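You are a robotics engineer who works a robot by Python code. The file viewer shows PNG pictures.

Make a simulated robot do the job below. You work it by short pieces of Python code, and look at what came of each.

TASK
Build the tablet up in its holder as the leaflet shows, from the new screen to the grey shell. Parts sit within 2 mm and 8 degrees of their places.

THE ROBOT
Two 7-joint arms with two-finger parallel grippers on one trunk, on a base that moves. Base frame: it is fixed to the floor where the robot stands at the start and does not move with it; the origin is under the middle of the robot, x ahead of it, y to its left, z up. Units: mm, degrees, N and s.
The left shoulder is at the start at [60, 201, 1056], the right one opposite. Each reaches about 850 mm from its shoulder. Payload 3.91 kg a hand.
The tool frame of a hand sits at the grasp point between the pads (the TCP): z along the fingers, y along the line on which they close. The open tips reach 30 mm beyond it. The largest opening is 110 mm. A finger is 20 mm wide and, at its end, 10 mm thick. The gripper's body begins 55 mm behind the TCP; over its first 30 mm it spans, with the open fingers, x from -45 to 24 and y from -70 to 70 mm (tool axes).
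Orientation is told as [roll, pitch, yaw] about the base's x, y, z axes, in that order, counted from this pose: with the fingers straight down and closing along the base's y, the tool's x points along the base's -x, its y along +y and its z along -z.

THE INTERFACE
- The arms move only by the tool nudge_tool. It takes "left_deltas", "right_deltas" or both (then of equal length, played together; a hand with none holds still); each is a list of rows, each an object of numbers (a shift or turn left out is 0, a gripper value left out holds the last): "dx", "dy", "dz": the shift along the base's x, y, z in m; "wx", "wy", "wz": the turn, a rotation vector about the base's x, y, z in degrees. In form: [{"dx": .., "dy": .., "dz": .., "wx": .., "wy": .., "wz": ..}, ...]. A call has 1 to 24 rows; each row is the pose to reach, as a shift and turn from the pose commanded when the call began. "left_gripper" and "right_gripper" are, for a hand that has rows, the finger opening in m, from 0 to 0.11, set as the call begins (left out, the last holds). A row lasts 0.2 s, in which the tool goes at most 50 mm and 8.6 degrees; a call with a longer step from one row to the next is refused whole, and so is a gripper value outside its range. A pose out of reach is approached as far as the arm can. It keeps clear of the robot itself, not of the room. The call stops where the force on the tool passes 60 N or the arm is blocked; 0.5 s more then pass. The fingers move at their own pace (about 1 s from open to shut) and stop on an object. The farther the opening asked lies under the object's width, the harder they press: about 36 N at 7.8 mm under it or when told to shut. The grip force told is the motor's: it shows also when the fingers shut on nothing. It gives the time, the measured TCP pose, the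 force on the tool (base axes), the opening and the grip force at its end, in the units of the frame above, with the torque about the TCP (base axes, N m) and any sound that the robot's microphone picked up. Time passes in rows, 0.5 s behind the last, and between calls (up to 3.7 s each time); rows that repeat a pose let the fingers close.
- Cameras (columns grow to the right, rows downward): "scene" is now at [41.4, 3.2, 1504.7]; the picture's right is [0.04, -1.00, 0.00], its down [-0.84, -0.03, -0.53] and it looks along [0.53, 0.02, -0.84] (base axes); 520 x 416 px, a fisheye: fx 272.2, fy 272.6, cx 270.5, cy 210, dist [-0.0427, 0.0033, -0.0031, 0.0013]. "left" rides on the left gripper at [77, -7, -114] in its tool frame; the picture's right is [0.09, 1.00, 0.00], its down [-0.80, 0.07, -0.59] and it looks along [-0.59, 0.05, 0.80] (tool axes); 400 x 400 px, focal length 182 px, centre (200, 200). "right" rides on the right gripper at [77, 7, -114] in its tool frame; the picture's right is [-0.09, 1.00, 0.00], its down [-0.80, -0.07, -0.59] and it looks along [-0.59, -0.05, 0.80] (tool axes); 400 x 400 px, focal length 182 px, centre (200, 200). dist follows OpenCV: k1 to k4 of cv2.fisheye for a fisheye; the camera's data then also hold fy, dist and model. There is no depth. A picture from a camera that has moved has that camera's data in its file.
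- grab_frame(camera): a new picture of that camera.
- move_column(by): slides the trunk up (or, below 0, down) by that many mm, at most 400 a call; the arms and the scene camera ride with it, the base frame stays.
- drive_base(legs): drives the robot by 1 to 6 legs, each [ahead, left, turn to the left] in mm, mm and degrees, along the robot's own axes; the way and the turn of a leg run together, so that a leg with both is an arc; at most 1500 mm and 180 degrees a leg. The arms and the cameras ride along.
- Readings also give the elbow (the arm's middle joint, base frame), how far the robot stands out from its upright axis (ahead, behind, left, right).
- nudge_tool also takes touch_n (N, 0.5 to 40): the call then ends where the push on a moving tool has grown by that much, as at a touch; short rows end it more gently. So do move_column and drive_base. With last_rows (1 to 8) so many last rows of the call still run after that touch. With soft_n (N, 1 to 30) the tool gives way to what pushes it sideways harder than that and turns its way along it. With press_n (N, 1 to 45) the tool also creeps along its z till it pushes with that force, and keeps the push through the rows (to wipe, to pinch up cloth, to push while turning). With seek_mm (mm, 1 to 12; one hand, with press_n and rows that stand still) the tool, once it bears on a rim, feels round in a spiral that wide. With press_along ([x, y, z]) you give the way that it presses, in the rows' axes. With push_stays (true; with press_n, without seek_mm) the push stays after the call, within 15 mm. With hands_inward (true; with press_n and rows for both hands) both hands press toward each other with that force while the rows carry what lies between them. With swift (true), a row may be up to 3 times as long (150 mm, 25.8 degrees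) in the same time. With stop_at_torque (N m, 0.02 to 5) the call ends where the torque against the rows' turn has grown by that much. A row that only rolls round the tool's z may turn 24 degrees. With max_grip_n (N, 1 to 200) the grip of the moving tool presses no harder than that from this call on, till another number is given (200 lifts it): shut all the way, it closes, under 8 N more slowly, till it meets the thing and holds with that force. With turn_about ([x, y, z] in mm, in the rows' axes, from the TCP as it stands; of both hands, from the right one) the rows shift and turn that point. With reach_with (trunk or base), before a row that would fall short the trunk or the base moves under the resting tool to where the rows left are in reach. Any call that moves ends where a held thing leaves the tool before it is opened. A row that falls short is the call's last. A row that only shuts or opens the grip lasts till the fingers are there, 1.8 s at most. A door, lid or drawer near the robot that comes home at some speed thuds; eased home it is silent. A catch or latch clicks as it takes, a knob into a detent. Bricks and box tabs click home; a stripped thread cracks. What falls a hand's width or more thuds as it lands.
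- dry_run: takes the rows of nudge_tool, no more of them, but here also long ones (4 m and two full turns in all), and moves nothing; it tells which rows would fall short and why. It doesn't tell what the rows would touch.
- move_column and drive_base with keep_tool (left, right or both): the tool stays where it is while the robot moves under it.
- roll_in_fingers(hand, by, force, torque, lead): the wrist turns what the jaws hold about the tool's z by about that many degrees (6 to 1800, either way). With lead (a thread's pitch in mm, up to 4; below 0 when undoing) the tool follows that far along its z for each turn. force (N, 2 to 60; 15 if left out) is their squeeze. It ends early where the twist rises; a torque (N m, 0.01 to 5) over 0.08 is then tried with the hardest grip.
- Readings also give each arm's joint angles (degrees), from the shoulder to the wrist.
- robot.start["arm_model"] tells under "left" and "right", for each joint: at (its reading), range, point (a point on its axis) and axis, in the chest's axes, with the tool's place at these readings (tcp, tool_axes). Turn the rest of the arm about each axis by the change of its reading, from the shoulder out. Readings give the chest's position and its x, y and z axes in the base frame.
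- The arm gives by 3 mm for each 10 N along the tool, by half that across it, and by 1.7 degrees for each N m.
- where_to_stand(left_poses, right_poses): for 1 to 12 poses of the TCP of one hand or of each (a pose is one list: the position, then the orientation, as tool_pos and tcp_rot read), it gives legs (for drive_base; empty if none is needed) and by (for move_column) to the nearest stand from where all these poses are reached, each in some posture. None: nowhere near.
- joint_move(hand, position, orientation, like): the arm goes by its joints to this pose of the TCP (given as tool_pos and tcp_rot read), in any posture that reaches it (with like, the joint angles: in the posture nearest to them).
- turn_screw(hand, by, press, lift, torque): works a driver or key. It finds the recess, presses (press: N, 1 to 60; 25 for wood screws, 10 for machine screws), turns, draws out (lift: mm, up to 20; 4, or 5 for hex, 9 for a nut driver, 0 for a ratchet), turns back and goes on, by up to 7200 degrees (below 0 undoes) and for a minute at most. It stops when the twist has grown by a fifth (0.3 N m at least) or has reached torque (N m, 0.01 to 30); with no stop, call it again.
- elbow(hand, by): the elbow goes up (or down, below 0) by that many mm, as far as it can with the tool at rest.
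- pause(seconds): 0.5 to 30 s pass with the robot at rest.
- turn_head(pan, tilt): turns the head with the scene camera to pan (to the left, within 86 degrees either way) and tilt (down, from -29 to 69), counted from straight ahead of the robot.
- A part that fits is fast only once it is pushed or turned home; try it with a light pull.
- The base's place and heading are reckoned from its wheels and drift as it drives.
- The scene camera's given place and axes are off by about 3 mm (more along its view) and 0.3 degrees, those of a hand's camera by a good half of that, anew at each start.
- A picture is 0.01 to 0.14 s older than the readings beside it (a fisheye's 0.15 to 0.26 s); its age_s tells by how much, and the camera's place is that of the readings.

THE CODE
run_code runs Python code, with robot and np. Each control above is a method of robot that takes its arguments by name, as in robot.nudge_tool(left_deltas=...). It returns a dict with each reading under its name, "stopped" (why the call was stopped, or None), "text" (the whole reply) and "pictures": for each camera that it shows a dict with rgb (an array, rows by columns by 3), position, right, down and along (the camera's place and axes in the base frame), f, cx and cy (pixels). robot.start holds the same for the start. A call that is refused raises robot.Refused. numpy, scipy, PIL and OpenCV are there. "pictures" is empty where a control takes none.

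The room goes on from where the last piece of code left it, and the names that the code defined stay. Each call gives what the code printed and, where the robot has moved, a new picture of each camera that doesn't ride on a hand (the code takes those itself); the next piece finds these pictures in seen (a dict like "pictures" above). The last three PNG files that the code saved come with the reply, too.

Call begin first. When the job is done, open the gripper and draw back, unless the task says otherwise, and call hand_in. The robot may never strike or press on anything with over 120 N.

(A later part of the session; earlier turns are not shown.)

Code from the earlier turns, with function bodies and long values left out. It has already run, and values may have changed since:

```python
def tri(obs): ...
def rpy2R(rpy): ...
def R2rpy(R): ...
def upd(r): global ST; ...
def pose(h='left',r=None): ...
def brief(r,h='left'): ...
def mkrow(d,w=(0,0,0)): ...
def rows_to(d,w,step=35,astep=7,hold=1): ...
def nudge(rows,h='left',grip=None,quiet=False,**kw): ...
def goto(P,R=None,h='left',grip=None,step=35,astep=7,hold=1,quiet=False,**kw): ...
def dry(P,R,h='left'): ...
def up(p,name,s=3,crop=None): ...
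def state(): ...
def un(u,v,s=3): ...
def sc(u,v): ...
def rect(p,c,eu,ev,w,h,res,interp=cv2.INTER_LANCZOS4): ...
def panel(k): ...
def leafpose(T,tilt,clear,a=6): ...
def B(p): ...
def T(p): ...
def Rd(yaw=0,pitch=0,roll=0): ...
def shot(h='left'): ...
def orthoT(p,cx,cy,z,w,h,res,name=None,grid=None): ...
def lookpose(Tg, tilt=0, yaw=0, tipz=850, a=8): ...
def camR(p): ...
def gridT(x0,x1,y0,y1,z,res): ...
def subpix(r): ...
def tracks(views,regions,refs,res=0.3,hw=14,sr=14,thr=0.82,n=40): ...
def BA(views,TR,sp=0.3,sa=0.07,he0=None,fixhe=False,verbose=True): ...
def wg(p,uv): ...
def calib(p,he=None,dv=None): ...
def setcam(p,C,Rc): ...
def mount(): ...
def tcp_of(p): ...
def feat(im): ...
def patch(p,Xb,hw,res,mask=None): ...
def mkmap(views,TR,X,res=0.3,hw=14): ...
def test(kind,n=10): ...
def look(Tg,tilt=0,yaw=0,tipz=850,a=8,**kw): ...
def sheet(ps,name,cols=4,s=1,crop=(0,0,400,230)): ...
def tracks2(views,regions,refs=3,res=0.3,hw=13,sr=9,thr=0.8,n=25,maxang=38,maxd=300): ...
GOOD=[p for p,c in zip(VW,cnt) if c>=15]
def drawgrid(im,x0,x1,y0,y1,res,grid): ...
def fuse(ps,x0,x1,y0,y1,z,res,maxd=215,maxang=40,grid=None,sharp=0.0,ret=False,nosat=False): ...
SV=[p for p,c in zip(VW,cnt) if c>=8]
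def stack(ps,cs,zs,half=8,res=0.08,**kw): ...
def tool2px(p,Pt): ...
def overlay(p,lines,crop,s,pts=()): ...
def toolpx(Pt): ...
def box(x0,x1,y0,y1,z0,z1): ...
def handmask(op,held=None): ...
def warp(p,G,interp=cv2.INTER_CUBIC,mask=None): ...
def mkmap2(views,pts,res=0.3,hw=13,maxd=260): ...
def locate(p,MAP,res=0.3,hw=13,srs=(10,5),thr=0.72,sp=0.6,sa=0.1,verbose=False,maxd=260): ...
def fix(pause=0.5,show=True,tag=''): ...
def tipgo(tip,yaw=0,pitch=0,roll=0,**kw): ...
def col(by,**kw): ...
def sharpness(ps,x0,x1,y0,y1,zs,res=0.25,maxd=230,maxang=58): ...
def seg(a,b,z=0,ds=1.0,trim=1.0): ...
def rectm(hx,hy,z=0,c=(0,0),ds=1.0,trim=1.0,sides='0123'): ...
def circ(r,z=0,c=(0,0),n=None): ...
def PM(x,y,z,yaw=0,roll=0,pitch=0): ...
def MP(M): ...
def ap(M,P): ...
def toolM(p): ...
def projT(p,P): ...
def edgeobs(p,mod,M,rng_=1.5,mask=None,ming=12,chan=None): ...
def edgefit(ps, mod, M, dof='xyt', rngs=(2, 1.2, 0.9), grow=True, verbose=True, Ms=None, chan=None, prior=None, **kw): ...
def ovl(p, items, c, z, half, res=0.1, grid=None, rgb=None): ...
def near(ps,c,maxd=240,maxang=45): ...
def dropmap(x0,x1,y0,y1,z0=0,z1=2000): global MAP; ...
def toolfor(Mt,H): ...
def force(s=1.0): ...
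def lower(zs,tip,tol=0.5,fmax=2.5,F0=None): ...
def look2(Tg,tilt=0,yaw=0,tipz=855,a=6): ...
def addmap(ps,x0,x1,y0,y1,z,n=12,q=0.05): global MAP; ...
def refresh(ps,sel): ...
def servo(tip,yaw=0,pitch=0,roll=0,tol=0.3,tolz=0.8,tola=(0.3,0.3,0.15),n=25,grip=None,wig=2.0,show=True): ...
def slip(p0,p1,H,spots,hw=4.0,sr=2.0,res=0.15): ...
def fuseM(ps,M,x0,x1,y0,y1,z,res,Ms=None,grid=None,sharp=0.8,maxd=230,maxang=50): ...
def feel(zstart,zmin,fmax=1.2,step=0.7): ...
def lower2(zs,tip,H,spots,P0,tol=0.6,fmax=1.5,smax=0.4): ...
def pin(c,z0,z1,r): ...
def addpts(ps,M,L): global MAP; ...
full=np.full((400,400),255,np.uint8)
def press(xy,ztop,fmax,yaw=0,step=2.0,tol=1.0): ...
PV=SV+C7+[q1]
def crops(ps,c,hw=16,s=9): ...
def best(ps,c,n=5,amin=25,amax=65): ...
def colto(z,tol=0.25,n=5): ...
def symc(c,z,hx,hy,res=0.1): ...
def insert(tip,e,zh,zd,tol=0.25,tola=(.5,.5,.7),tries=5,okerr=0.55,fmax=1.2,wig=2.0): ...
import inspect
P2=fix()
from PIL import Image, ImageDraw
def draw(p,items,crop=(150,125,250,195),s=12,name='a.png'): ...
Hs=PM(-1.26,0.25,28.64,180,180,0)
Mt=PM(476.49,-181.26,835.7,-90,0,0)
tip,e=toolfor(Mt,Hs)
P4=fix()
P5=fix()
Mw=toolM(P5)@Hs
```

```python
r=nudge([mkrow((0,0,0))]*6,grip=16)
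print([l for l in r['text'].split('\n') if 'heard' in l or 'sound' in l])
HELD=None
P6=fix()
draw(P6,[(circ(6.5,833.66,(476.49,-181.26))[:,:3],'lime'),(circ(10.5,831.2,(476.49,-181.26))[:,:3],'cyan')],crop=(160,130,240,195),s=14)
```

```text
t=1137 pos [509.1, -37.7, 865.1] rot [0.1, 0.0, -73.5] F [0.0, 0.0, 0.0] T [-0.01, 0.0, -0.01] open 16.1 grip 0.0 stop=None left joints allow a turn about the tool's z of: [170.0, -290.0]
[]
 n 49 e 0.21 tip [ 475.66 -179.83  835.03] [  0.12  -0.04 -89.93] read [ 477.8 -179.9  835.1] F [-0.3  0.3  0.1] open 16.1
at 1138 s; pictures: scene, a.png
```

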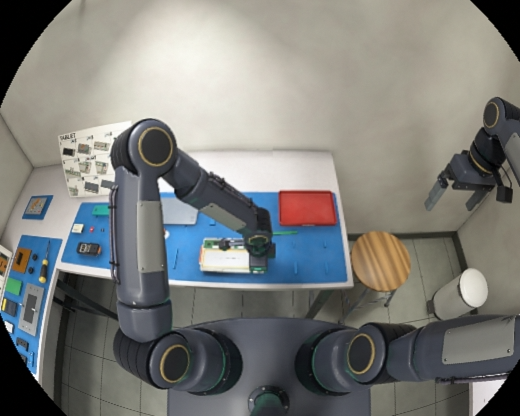

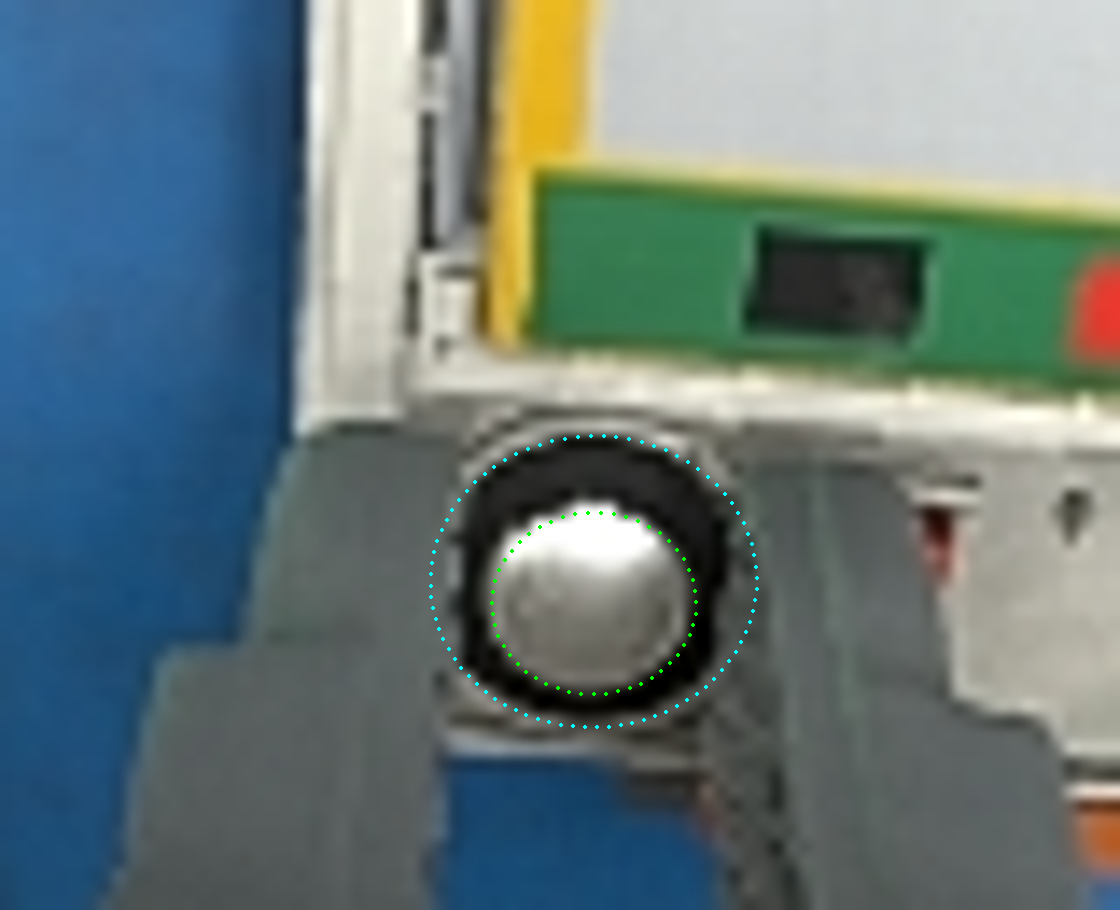

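```python
col(4)
p=fix()
r=nudge([mkrow((0,0,0))]*7,grip=0,max_grip_n=14)
out=press((476.5,-181.3),834.5,6,yaw=-90)
print(out if not isinstance(out,dict) else '')
p=fix()
```

```text
n 51 e 0.19 tip [ 475.54 -180.2   838.96] [  0.13  -0.05 -89.94] read [ 476.2 -179.1  838.8] F [0.4 1.  0.2] open 16.1
t=1141 pos [507.9, -37.4, 868.4] rot [0.1, 0.2, -73.6] F [-0.6, 0.4, 0.0] T [0.03, 0.01, 0.01] open 0.1 grip 0.1 stop=None left joints allow a turn about the tool's z of: [170.0, -290.0]
servo it 0 n 50 e 0.19 tip [ 476.06 -180.31  838.45] err [ 0.44 -0.99  0.05] [ -0.01   0.14 -89.92] F [-0.5 -0.4  0.9] open 0.1
   [ 475.57 -179.99  834.29] [-0.7 -0.2  4. ]
   [ 475.62 -179.97  834.17] [-1.3  0.3 10.1]

 n 51 e 0.20 tip [ 475.72 -180.    839.81] [ -0.04   0.12 -89.92] read [ 477.8 -179.3  839.7] F [-0.7 -0.1  0.1] open 0.1
at 1147 s; pictures: scene
```

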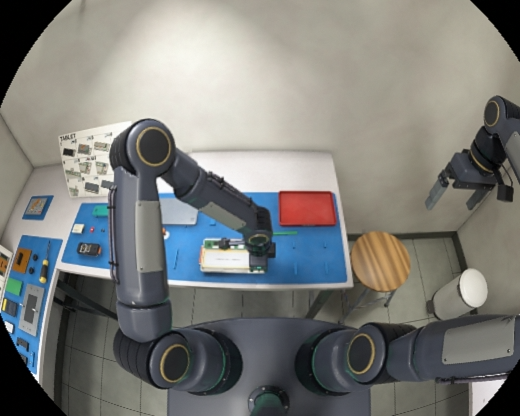

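```python
tipgo((476,-181,858),-90,step=10)
r=nudge([mkrow((0,0,0))]*6,grip=110,quiet=True)
C8=[]
for tg,tilt,yaw in [((495,-181,831),0,-90),((495,-181,831),25,-90),((495,-181,831),25,-45),((495,-181,831),25,0)]:
    C8.append(look2(tg,tilt,yaw,855))
im=fuse(C8,460,575,-200,-160,831.5,0.1) if False else None
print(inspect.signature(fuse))
```

```text
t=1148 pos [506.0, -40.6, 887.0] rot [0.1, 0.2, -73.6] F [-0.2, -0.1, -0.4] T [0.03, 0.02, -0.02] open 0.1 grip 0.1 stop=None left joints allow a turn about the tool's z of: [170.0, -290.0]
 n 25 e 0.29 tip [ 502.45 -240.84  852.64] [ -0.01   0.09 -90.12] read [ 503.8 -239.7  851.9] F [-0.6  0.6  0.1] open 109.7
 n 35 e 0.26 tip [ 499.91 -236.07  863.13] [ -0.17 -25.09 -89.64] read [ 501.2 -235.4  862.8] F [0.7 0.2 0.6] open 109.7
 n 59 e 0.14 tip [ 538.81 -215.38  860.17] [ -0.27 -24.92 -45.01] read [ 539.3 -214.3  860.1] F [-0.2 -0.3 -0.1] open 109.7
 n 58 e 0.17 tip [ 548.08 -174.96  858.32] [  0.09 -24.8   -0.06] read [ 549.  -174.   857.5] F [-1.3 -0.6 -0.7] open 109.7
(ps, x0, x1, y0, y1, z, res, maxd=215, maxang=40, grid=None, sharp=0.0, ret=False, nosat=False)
at 1162 s; pictures: scene
```

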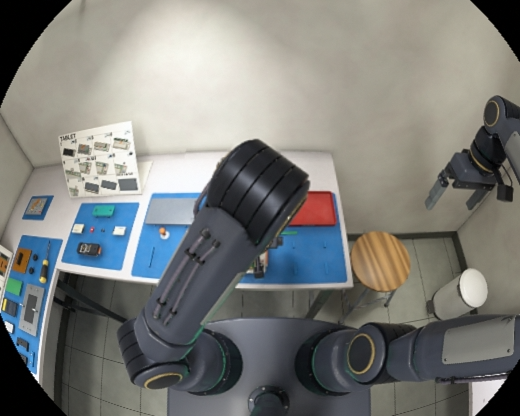

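```python
im=fuse(C8,455,577,-202,-158,831.5,0.1,grid=10)
print(type(im), getattr(im,'size',None))
(im if isinstance(im,Image.Image) else Image.fromarray(np.uint8(im))).rotate(90,expand=True).save('a.png')
up(C8[1],'b.png',6,(110,130,290,270))
```

```text
<class 'numpy.ndarray'> 1610400
at 1162 s; pictures: a.png, b.png
```

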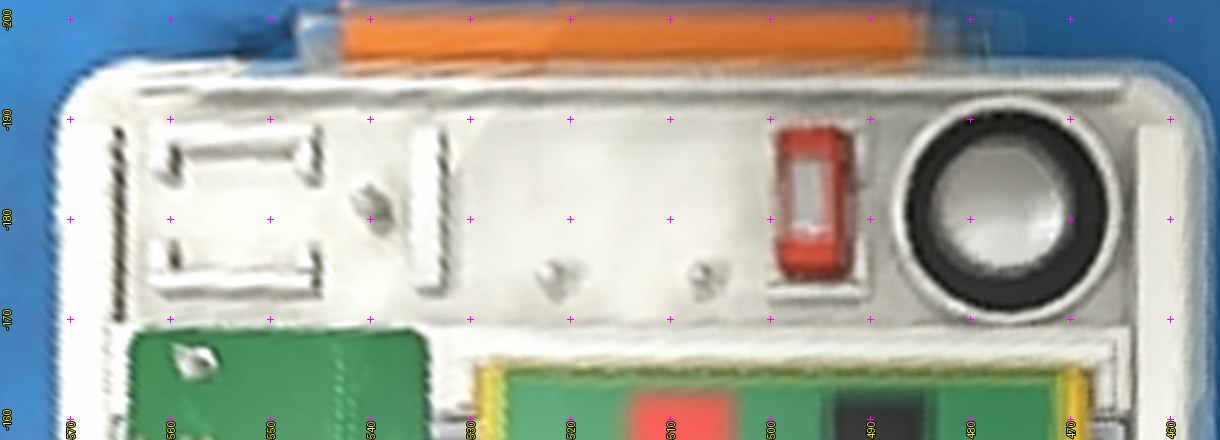

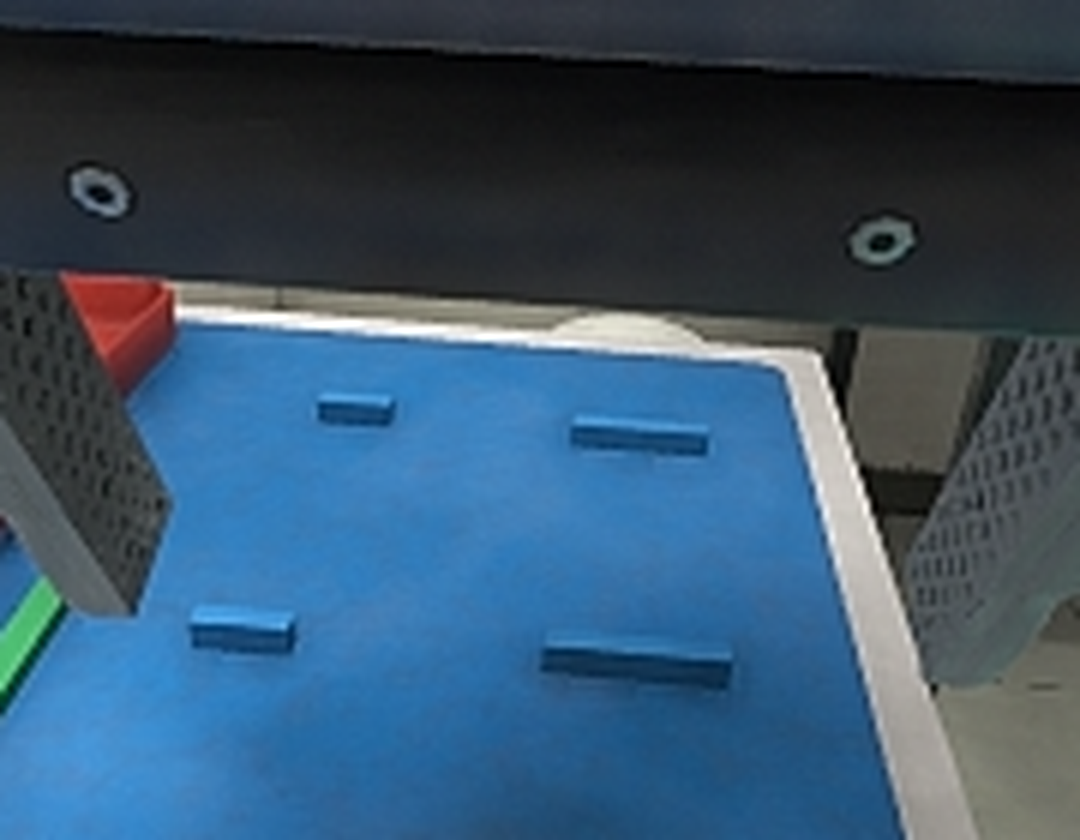

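```python
tipgo((560,-150,860),0,step=15,astep=6,quiet=True)
PB=[]
for tg,tilt,yaw,tz in [((633,-103,803),0,0,850),((633,-103,803),25,0,826),((633,-103,803),12,-45,826),((633,-103,803),0,-90,826),((633,-103,803),25,-90,826)]:
    PB.append(look2(tg,tilt,yaw,tz))
im=fuse(PB,612,660,-125,-83,803,0.05,grid=5)
Image.fromarray(np.uint8(im)).save('a.png')
```

```text
n 31 e 0.23 tip [692.   -96.21 849.48] [0.26 0.21 0.01] read [692.6 -96.6 850.8] F [0.3 0.5 0.1] open 109.7
 n 27 e 0.29 tip [687.92 -95.92 829.85] [ -0.09 -24.89   0.17] read [688.1 -96.3 828.9] F [ 0.3  0.1 -0.3] open 109.7
 n 30 e 0.19 tip [ 677.67 -137.3   829.64] [ -0.28 -11.81 -45.  ] read [ 678.  -136.7  828.7] F [0.  0.1 1. ] open 109.7
 n 21 e 0.33 tip [ 638.07 -163.38  826.33] [ -0.16  -0.01 -90.12] read [ 638.3 -163.1  826.7] F [ 1.7 -0.6 -0.7] open 109.5
 n 20 e 0.32 tip [ 638.24 -157.79  829.28] [ -0.25 -25.   -89.87] read [ 639.1 -158.5  829.1] F [ 0.2 -0.6 -0.4] open 109.5
at 1177 s; pictures: scene, a.png
```

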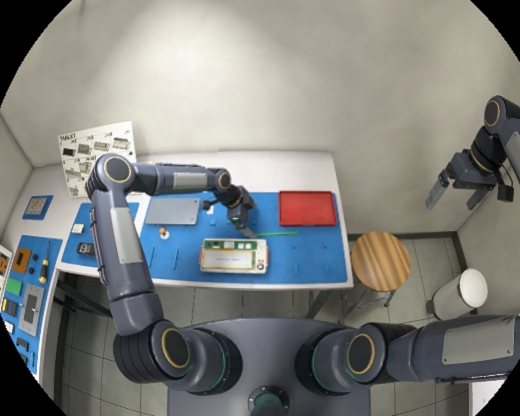

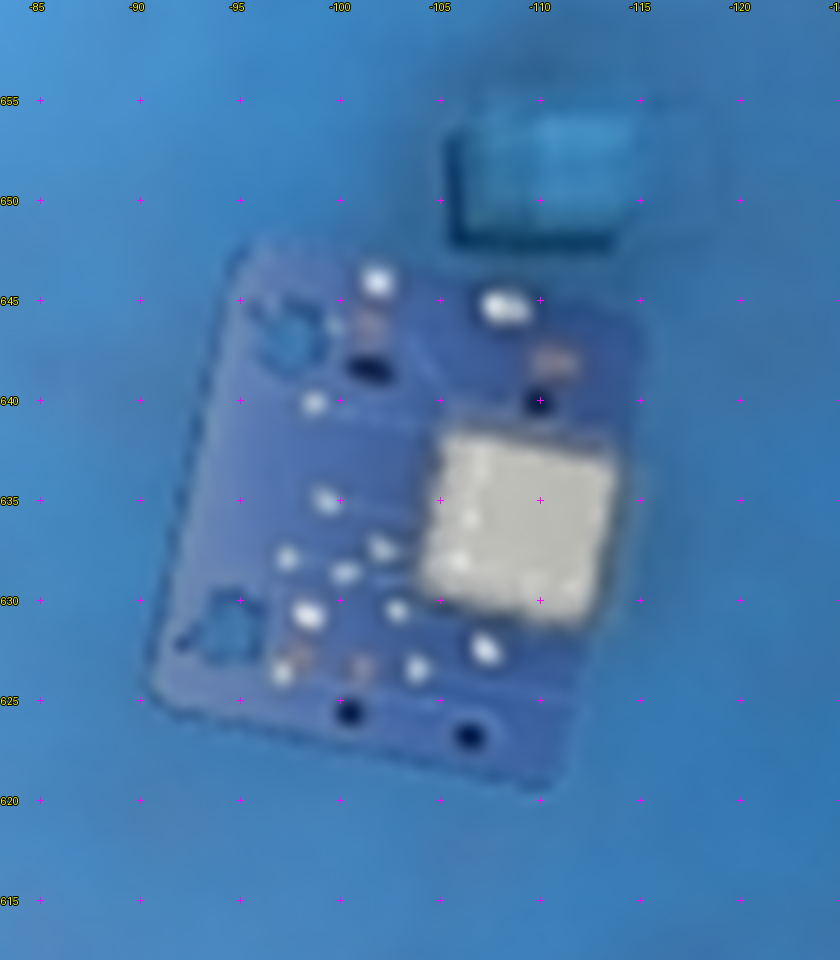

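```python
def cropat(p,P,hw=22,s=12):
    u,v=projT(p,np.array([P],float))[0]
    u=int(round(u));v=int(round(v))
    im=Image.fromarray(p['rgb'].astype(np.uint8)).crop((u-hw,v-hw,u+hw,v+hw)).resize((2*hw*s,2*hw*s),Image.BICUBIC).rotate(180)
    return im
def multi(ps,P,hw=25,s=8,cols=3,name='a.png'):
    ims=[cropat(p,P,hw,s) for p in ps]
    w=ims[0].size[0]; rows=(len(ims)+cols-1)//cols
    out=Image.new('RGB',(w*cols,w*rows))
    for i,im in enumerate(ims): out.paste(im,((i%cols)*w,(i//cols)*w))
    out.save(name)
multi(PB,(634,-103,803),26,8)
ps=PB+near(GOOD+SV+PV,(634,-103,803)) if False else PB
out=stack(PB,[(633.5,-109),(643,-97.5),(628.5,-94.5),(631,-100)],[802,802.6,803.2,803.8,804.4,805,805.6,806.2],half=7)
print(type(out))
(out if isinstance(out,Image.Image) else Image.fromarray(np.uint8(out))).save('b.png')
```

```text
<class 'numpy.ndarray'>
at 1177 s; pictures: a.png, b.png
```

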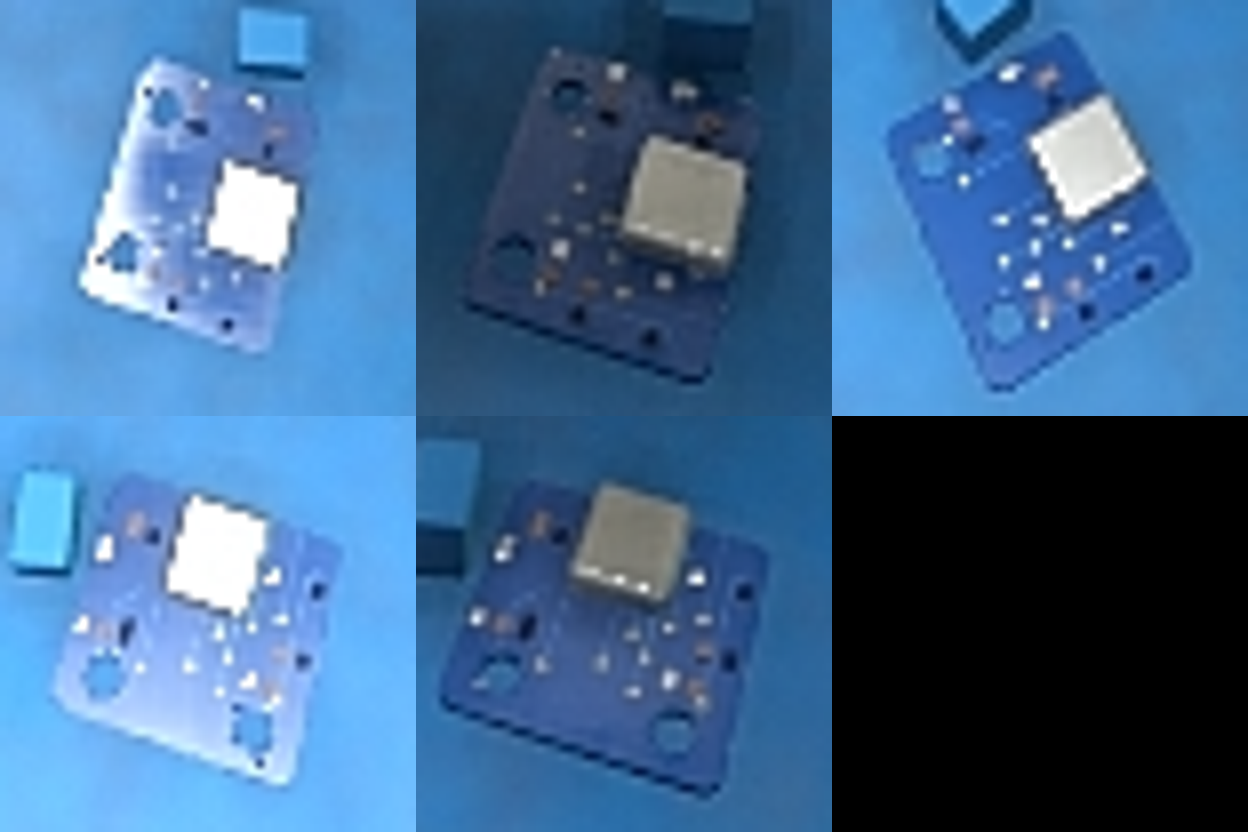

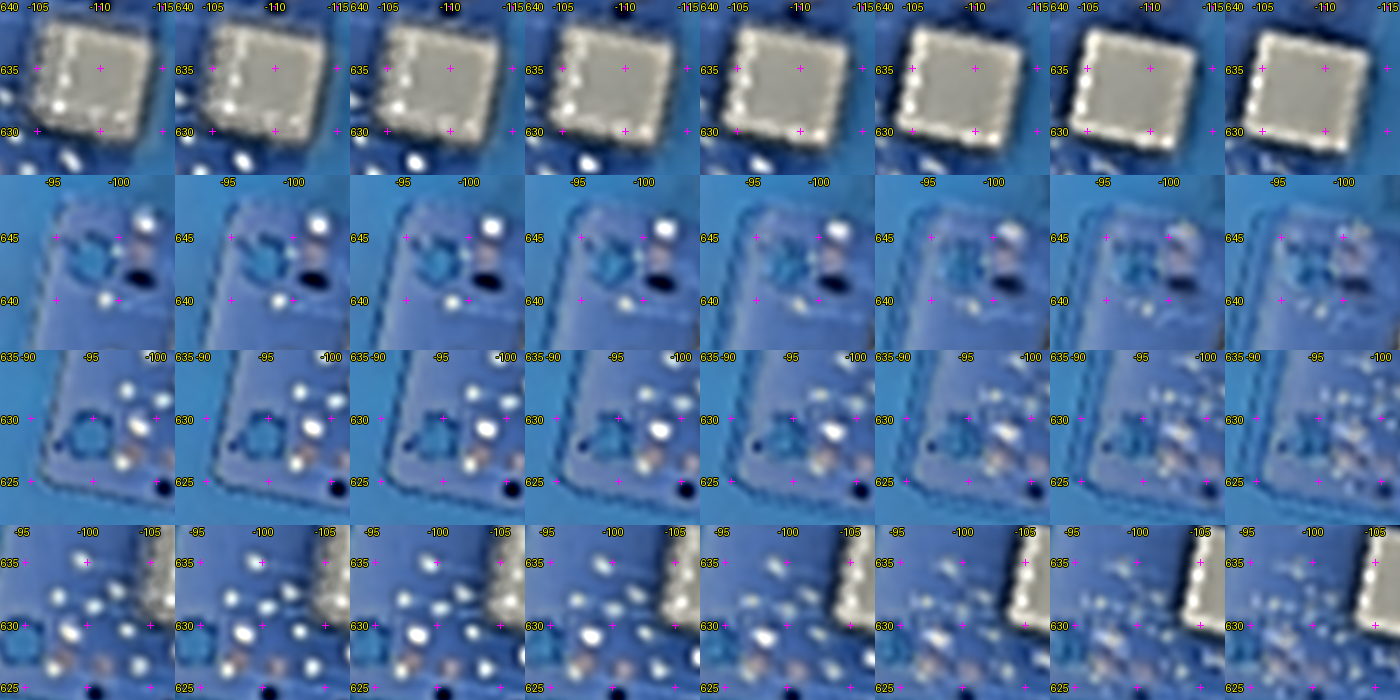

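```python
Mp=PM(634.3,-102.9,802.7,-11.5,0,0)
Mp1=edgefit(PB,rectm(12,10.5,0,trim=2),Mp,dof='xyt',grow=True,chan=[1,-2,0.5],mask=full)
Mu=edgefit(PB,rectm(4.3,4.3,0,ds=0.5),PM(633.4,-108.1,805.9,-11.5,0,0),dof='xyzt',grow=True,mask=full)
Mu2=edgefit([PB[0],PB[2],PB[3]],rectm(4.3,4.3,0,ds=0.5),PM(633.4,-108.1,805.9,-11.5,0,0),dof='xyt',grow=True,mask=full)
im=fuseM(PB,Mp1,-15,15,-14,14,0,0.04,grid=2.5)
Image.fromarray(np.uint8(im)).save('a.png')
im=fuseM(PB,Mp1,-15,15,-14,14,3.2,0.04,grid=2.5)
Image.fromarray(np.uint8(im)).save('b.png')
print(np.round(np.linalg.inv(Mp1)@Mu,2))
```

```text
fit n 143 mad 0.17 {'g': -0.24} [ 634.42 -102.83  802.7   -11.61    0.      0.  ]
  fit n 277 mad 0.12 {'g': -0.12} [ 633.25 -108.37  805.96  -11.66    0.      0.  ]
  fit n 167 mad 0.09 {'g': -0.21} [ 633.23 -108.37  805.9   -11.78    0.      0.  ]
[[ 1.    0.    0.   -0.03]
 [-0.    1.    0.   -5.66]
 [ 0.    0.    1.    3.26]
 [ 0.    0.    0.    1.  ]]
at 1177 s; pictures: a.png, b.png
```

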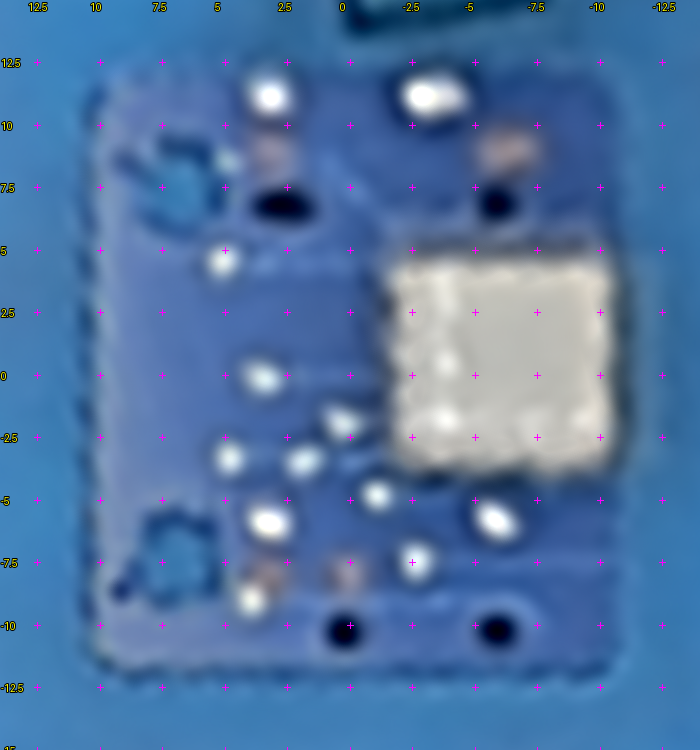

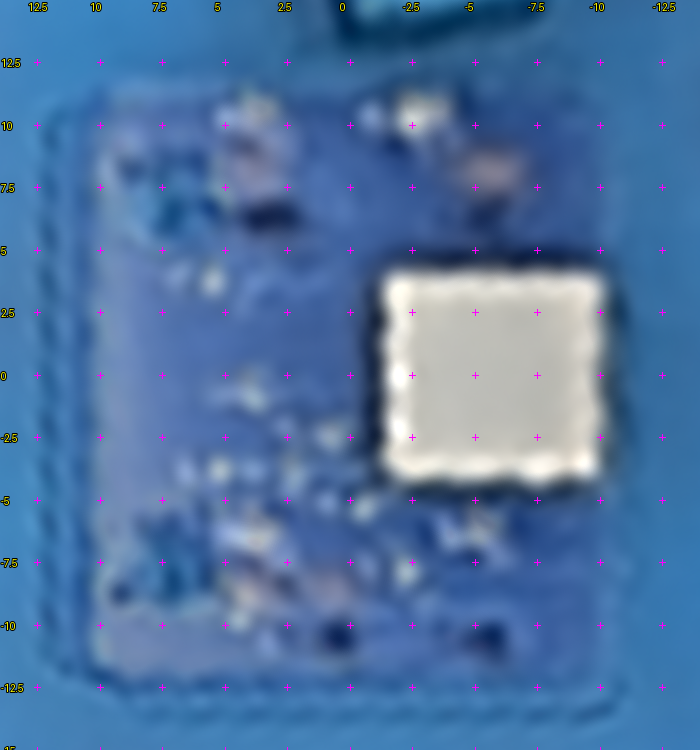

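```python
Mp=Mp1.copy(); Mu=PM(633.24,-108.37,805.9,-11.7,0,0)
Hu=PM(0,0.2,28.1,180,180,0)
tip,e=toolfor(Mu,Hu); print(tip,e)
tipgo((637,-150,845),-90,step=10,astep=6,quiet=True)
tipgo((tip[0],tip[1],840),-11.7,step=10,astep=6,quiet=True,grip=16)
p=fix()
tipgo((tip[0],tip[1],815),-11.7,step=6,quiet=True)
p=fix()
out=insert(tip,e,808.5,804.0,okerr=0.8)
Pb=fix()
draw(Pb,[(ap(Mu,rectm(4.2,4.2,0)[:,:3]),'red'),(ap(Mp,rectm(12,10.5,0)[:,:3]),'yellow')])
```

```text
[ 633.19944254 -108.56584456  804.        ] [  0.    0.  -11.7]
 n 78 e 0.23 tip [ 633.77 -107.82  840.88] [  0.15   0.18 -11.98] read [ 633.3 -107.3  840.9] F [ 0.   0.5 -0.1] open 34.0
 n 53 e 0.29 tip [ 632.7  -108.93  814.09] [ -0.49  -0.11 -11.45] read [ 633.7 -109.   814.3] F [-0.1  0.4 -0.7] open 16.2
servo it 23 n 46 e 0.29 tip [ 633.39 -108.9   808.47] err [-0.19  0.34  0.03] [  0.11  -0.25 -11.7 ] F [-0.3  0.2 -0.7] open 16.2
 down: tip [ 634.05 -108.17  804.08] err [0.85 0.4 ] [  0.08  -0.35 -11.66] dF [0.2 0.2 0.6] open 16.2
servo it 14 n 49 e 0.26 tip [ 633.03 -108.75  807.98] err [0.17 0.18 0.52] [  0.25   0.07 -11.69] F [-0.7  0.3 -0.1] open 16.2
 down: tip [ 632.56 -109.21  804.41] err [-0.64 -0.65] [  0.25   0.11 -11.67] dF [-0.1 -0.3  0. ] open 16.2
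 n 42 e 0.30 tip [ 632.56 -109.19  804.43] [  0.25   0.11 -11.66] read [ 632.8 -108.8  804.6] F [-0.  -0.5  0.3] open 16.2
at 1228 s; pictures: scene, a.png
```

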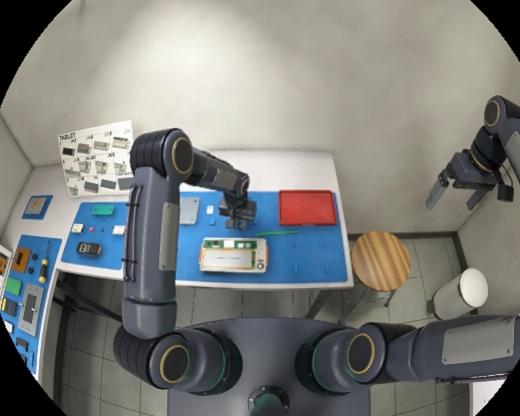

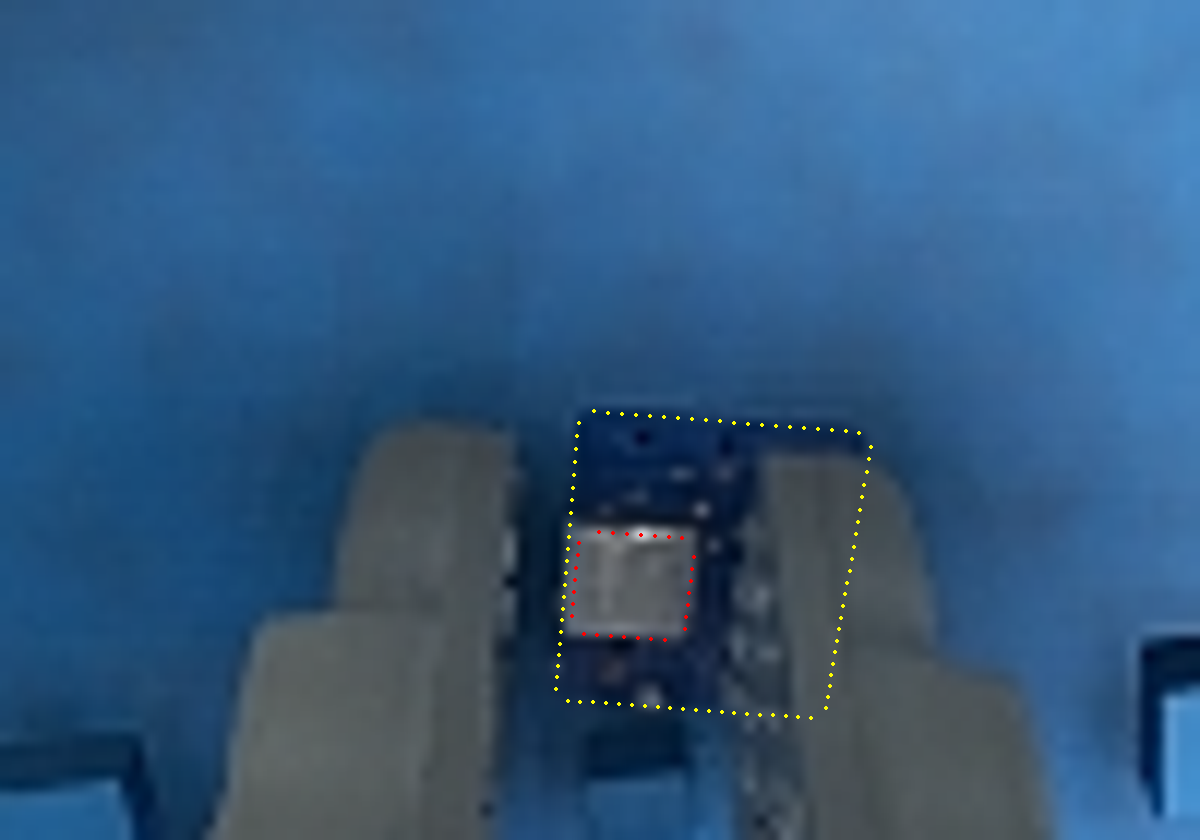

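```python
col(-0.7)
Pb=fix()
print(force())
r=nudge([mkrow((0,0,0))]*12,grip=6.5,max_grip_n=9)
Pg=fix()
Hp=np.linalg.inv(toolM(Pg))@Mp; print(MP(Hp))
draw(Pg,[(ap(Mu,rectm(4.2,4.2,0)[:,:3]),'red'),(ap(Mp,rectm(12,10.5,0)[:,:3]),'yellow')])
```

```text
n 45 e 0.29 tip [ 632.35 -108.73  803.73] [  0.28   0.1  -11.68] read [ 631.5 -109.6  804.6] F [0.1 0.6 0.2] open 16.2
[ 0.2031241  -0.19529618  0.07      ]
t=1233 pos [637.1, 72.9, 834.2] rot [0.0, 0.2, 4.7] F [-0.3, -1.0, 0.9] T [0.05, 0.01, -0.01] open 8.9 grip 12.5 stop=None left joints allow a turn about the tool's z of: [210.0, -210.0]
 n 43 e 0.31 tip [ 632.58 -109.11  803.34] [ -0.11   0.15 -11.66] read [ 631.7 -110.   804.2] F [-0.6  0.3  2.1] open 8.9
[  -0.53478662    6.51750596   30.62482427  179.9520609  -179.88576177    0.14837972]
at 1234 s; pictures: scene, a.png
```

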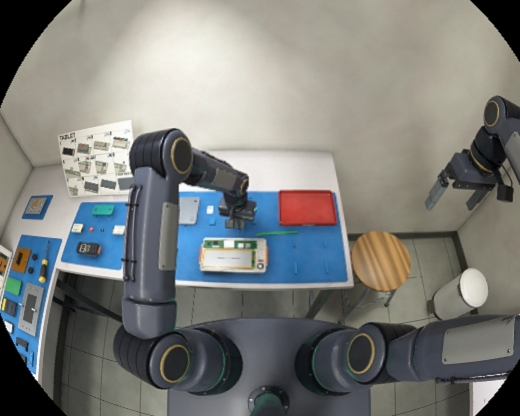

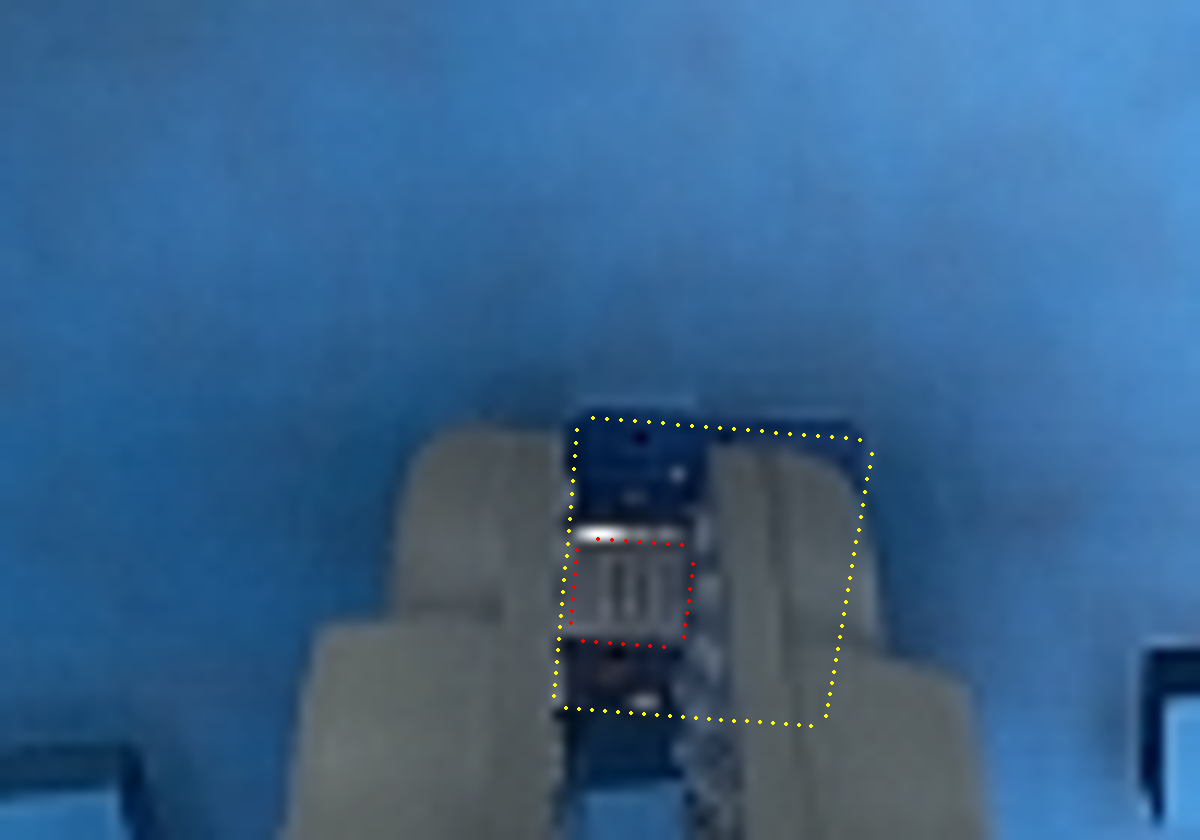

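```python
dropmap(618,647.5,-117,-88,800,807.5)
HELD=ap(Hp,box(-13,13,-11.5,11.5,-1.2,3.5))
col(3)
P1=fix()
draw(P1,[(ap(toolM(P1)@Hp,rectm(12,10.5,0)[:,:3]),'yellow')],name='a.png')
tipgo((630,-109,825),-11.7,step=5,quiet=True)
P2=fix()
draw(P2,[(ap(toolM(P2)@Hp,rectm(12,10.5,0)[:,:3]),'yellow')],name='b.png')
```

```text
map 145 134
 n 43 e 0.25 tip [ 632.3  -109.49  806.35] [ -0.16   0.12 -11.68] read [ 633.2 -109.9  806.6] F [ 0.4 -0.1  0.5] open 8.9
 n 64 e 0.26 tip [ 628.73 -107.66  823.77] [ -0.16   0.16 -11.7 ] read [ 628.5 -106.6  823.7] F [ 0.2 -0.2  0. ] open 8.9
at 1237 s; pictures: scene, a.png, b.png
```

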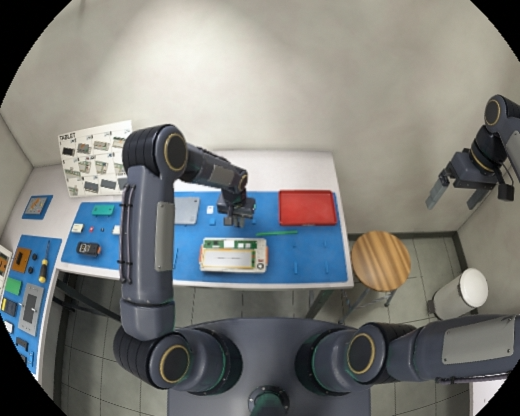

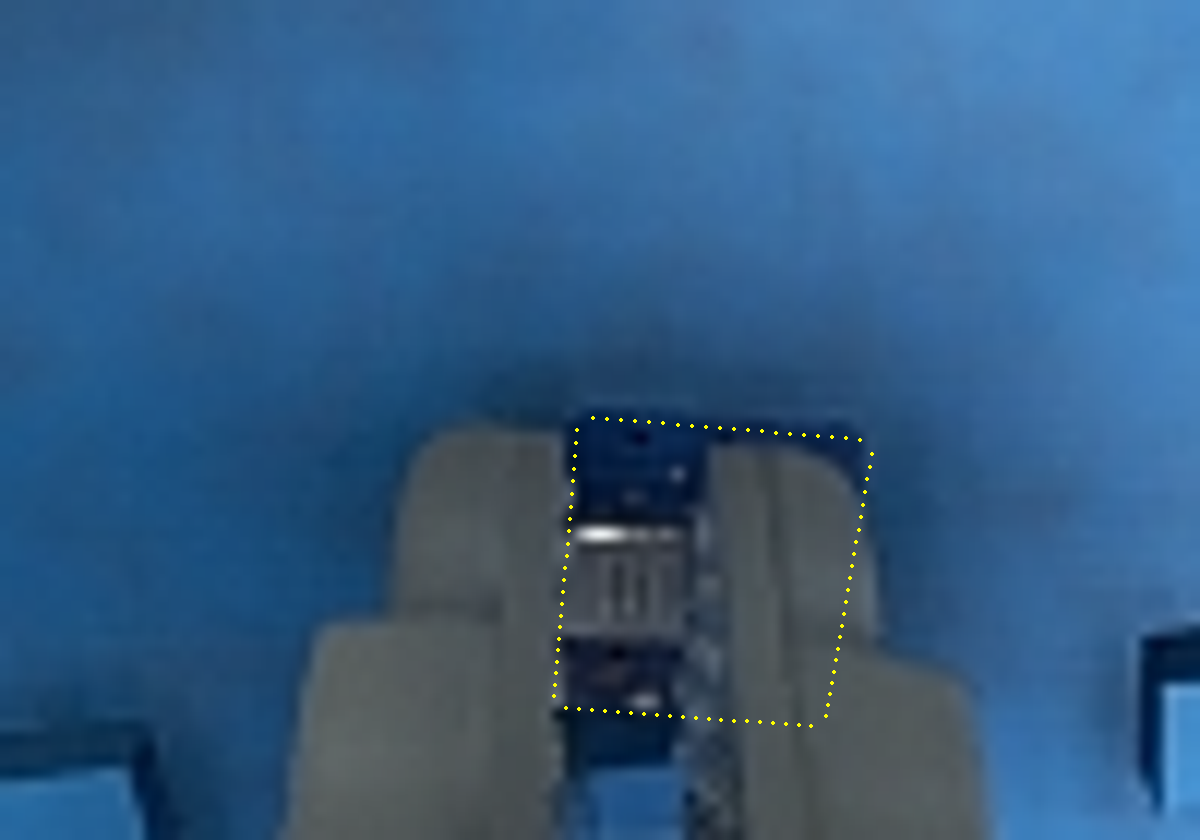

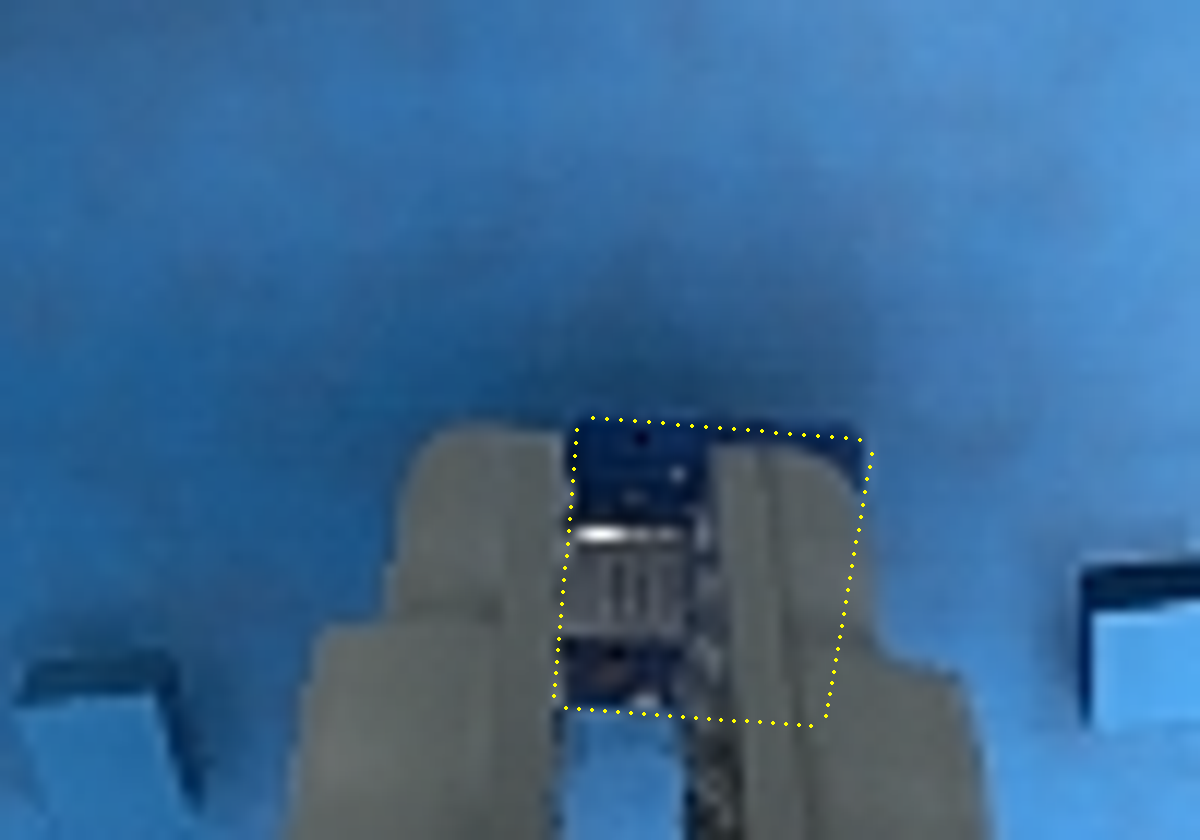

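```python
Hp=PM(-0.5,6.15,30.65,180,180,0)
Mt=PM(514.52,-181.3,832.0,-0.17,0,0)
tip,e=toolfor(Mt,Hp); print(tip,e)
tipgo((630,-109,852),-11.7,step=8,quiet=True)
tipgo((tip[0],tip[1],852),-0.17,step=15,quiet=True)
P3=fix()
tipgo((tip[0],tip[1],843),-0.17,step=5,quiet=True)
P4=fix()
Mw=toolM(P4)@Hp; print(MP(Mw))
pins=np.array([[507.1,-174.5,832.2],[522.1,-174.5,832.2]])
draw(P4,[(ap(Mw,rectm(12,10.5,-1)[:,:3]),'red'),(pins,'lime')],crop=(160,125,250,200),s=13)
```

```text
[ 514.00175481 -187.4484894   832.65      ] [ 0.    0.   -0.17]
 n 19 e 0.21 tip [ 511.63 -188.61  850.52] [ 0.   -0.09 -0.28] read [ 511.7 -188.6  850.7] F [ 0.9 -0.1  0.1] open 8.9
 n 24 e 0.16 tip [ 513.87 -186.67  841.52] [ 0.12 -0.09 -0.25] read [ 513.7 -186.7  841.2] F [-0.2 -1.  -0.2] open 8.9
[ 514.39807314 -180.52407686  840.88374881   -0.25470152    0.12238846   -0.08735488]
at 1244 s; pictures: scene, a.png
```

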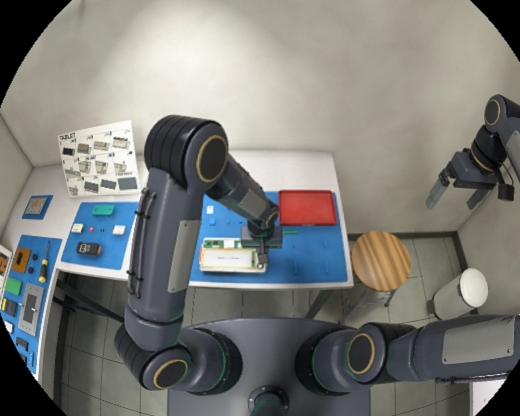

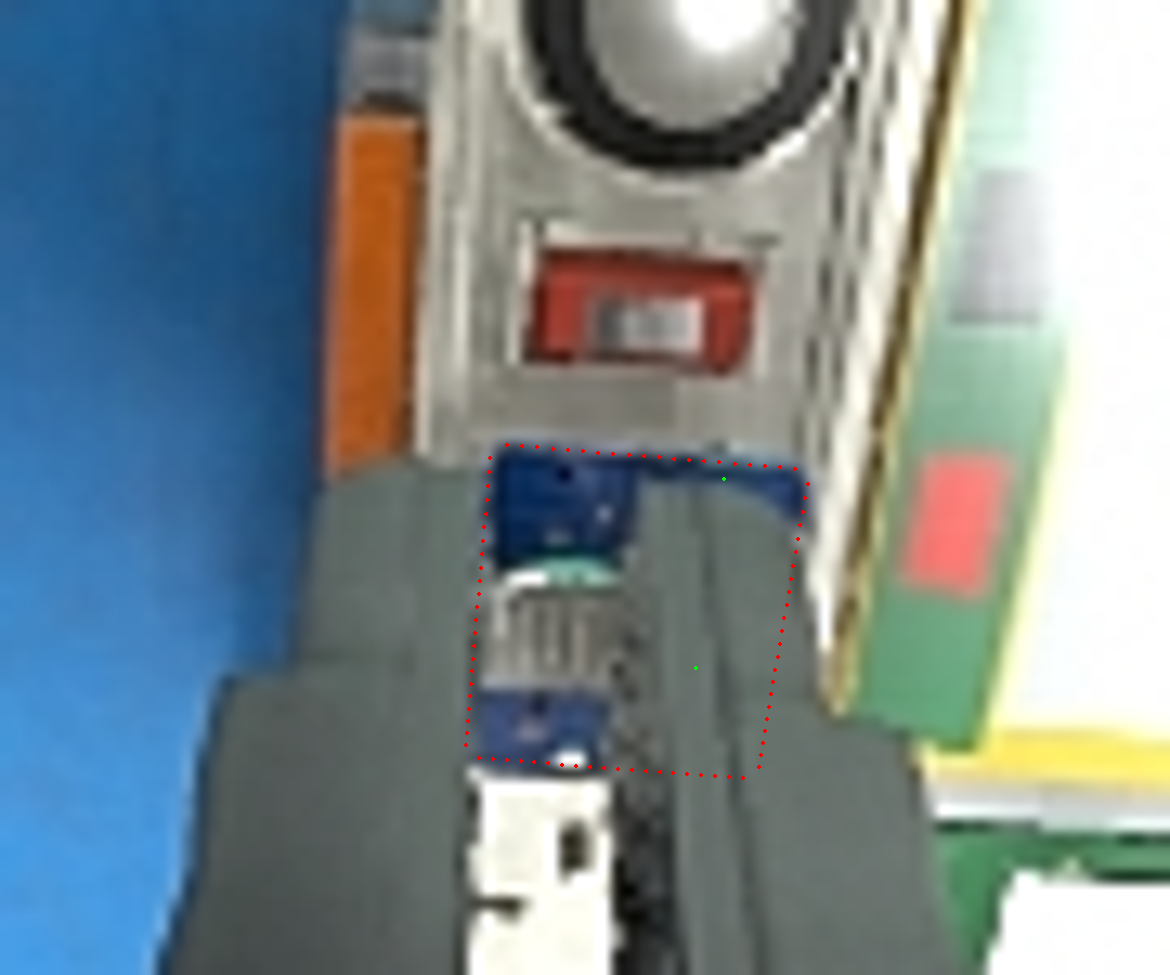

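```python
out=insert(tip,e,835.6,832.9,okerr=0.6)
P5=fix()
Mw=toolM(P5)@Hp; print(MP(Mw))
draw(P5,[(ap(Mw,rectm(12,10.5,-1)[:,:3]),'red'),(pins,'lime')],crop=(160,125,250,200),s=13)
```

```text
servo it 22 n 21 e 0.17 tip [ 514.31 -187.58  835.08] err [-0.31  0.13  0.52] [ 0.1   0.12 -0.11] F [-0.2 -0.8 -0.3] open 8.9
 down: tip [ 514.5  -187.37  832.9 ] err [0.49 0.08] [ 0.03  0.12 -0.13] dF [-0.3  0.1 -0. ] open 8.9
 n 19 e 0.15 tip [ 514.52 -187.27  832.72] [ 0.05  0.11 -0.14] read [ 515.  -188.8  832.3] F [0.7 0.4 0.5] open 8.9
[ 515.03873491 -181.11593151  832.0758746    -0.13993722    0.053959      0.10737752]
at 1268 s; pictures: scene, a.png
```

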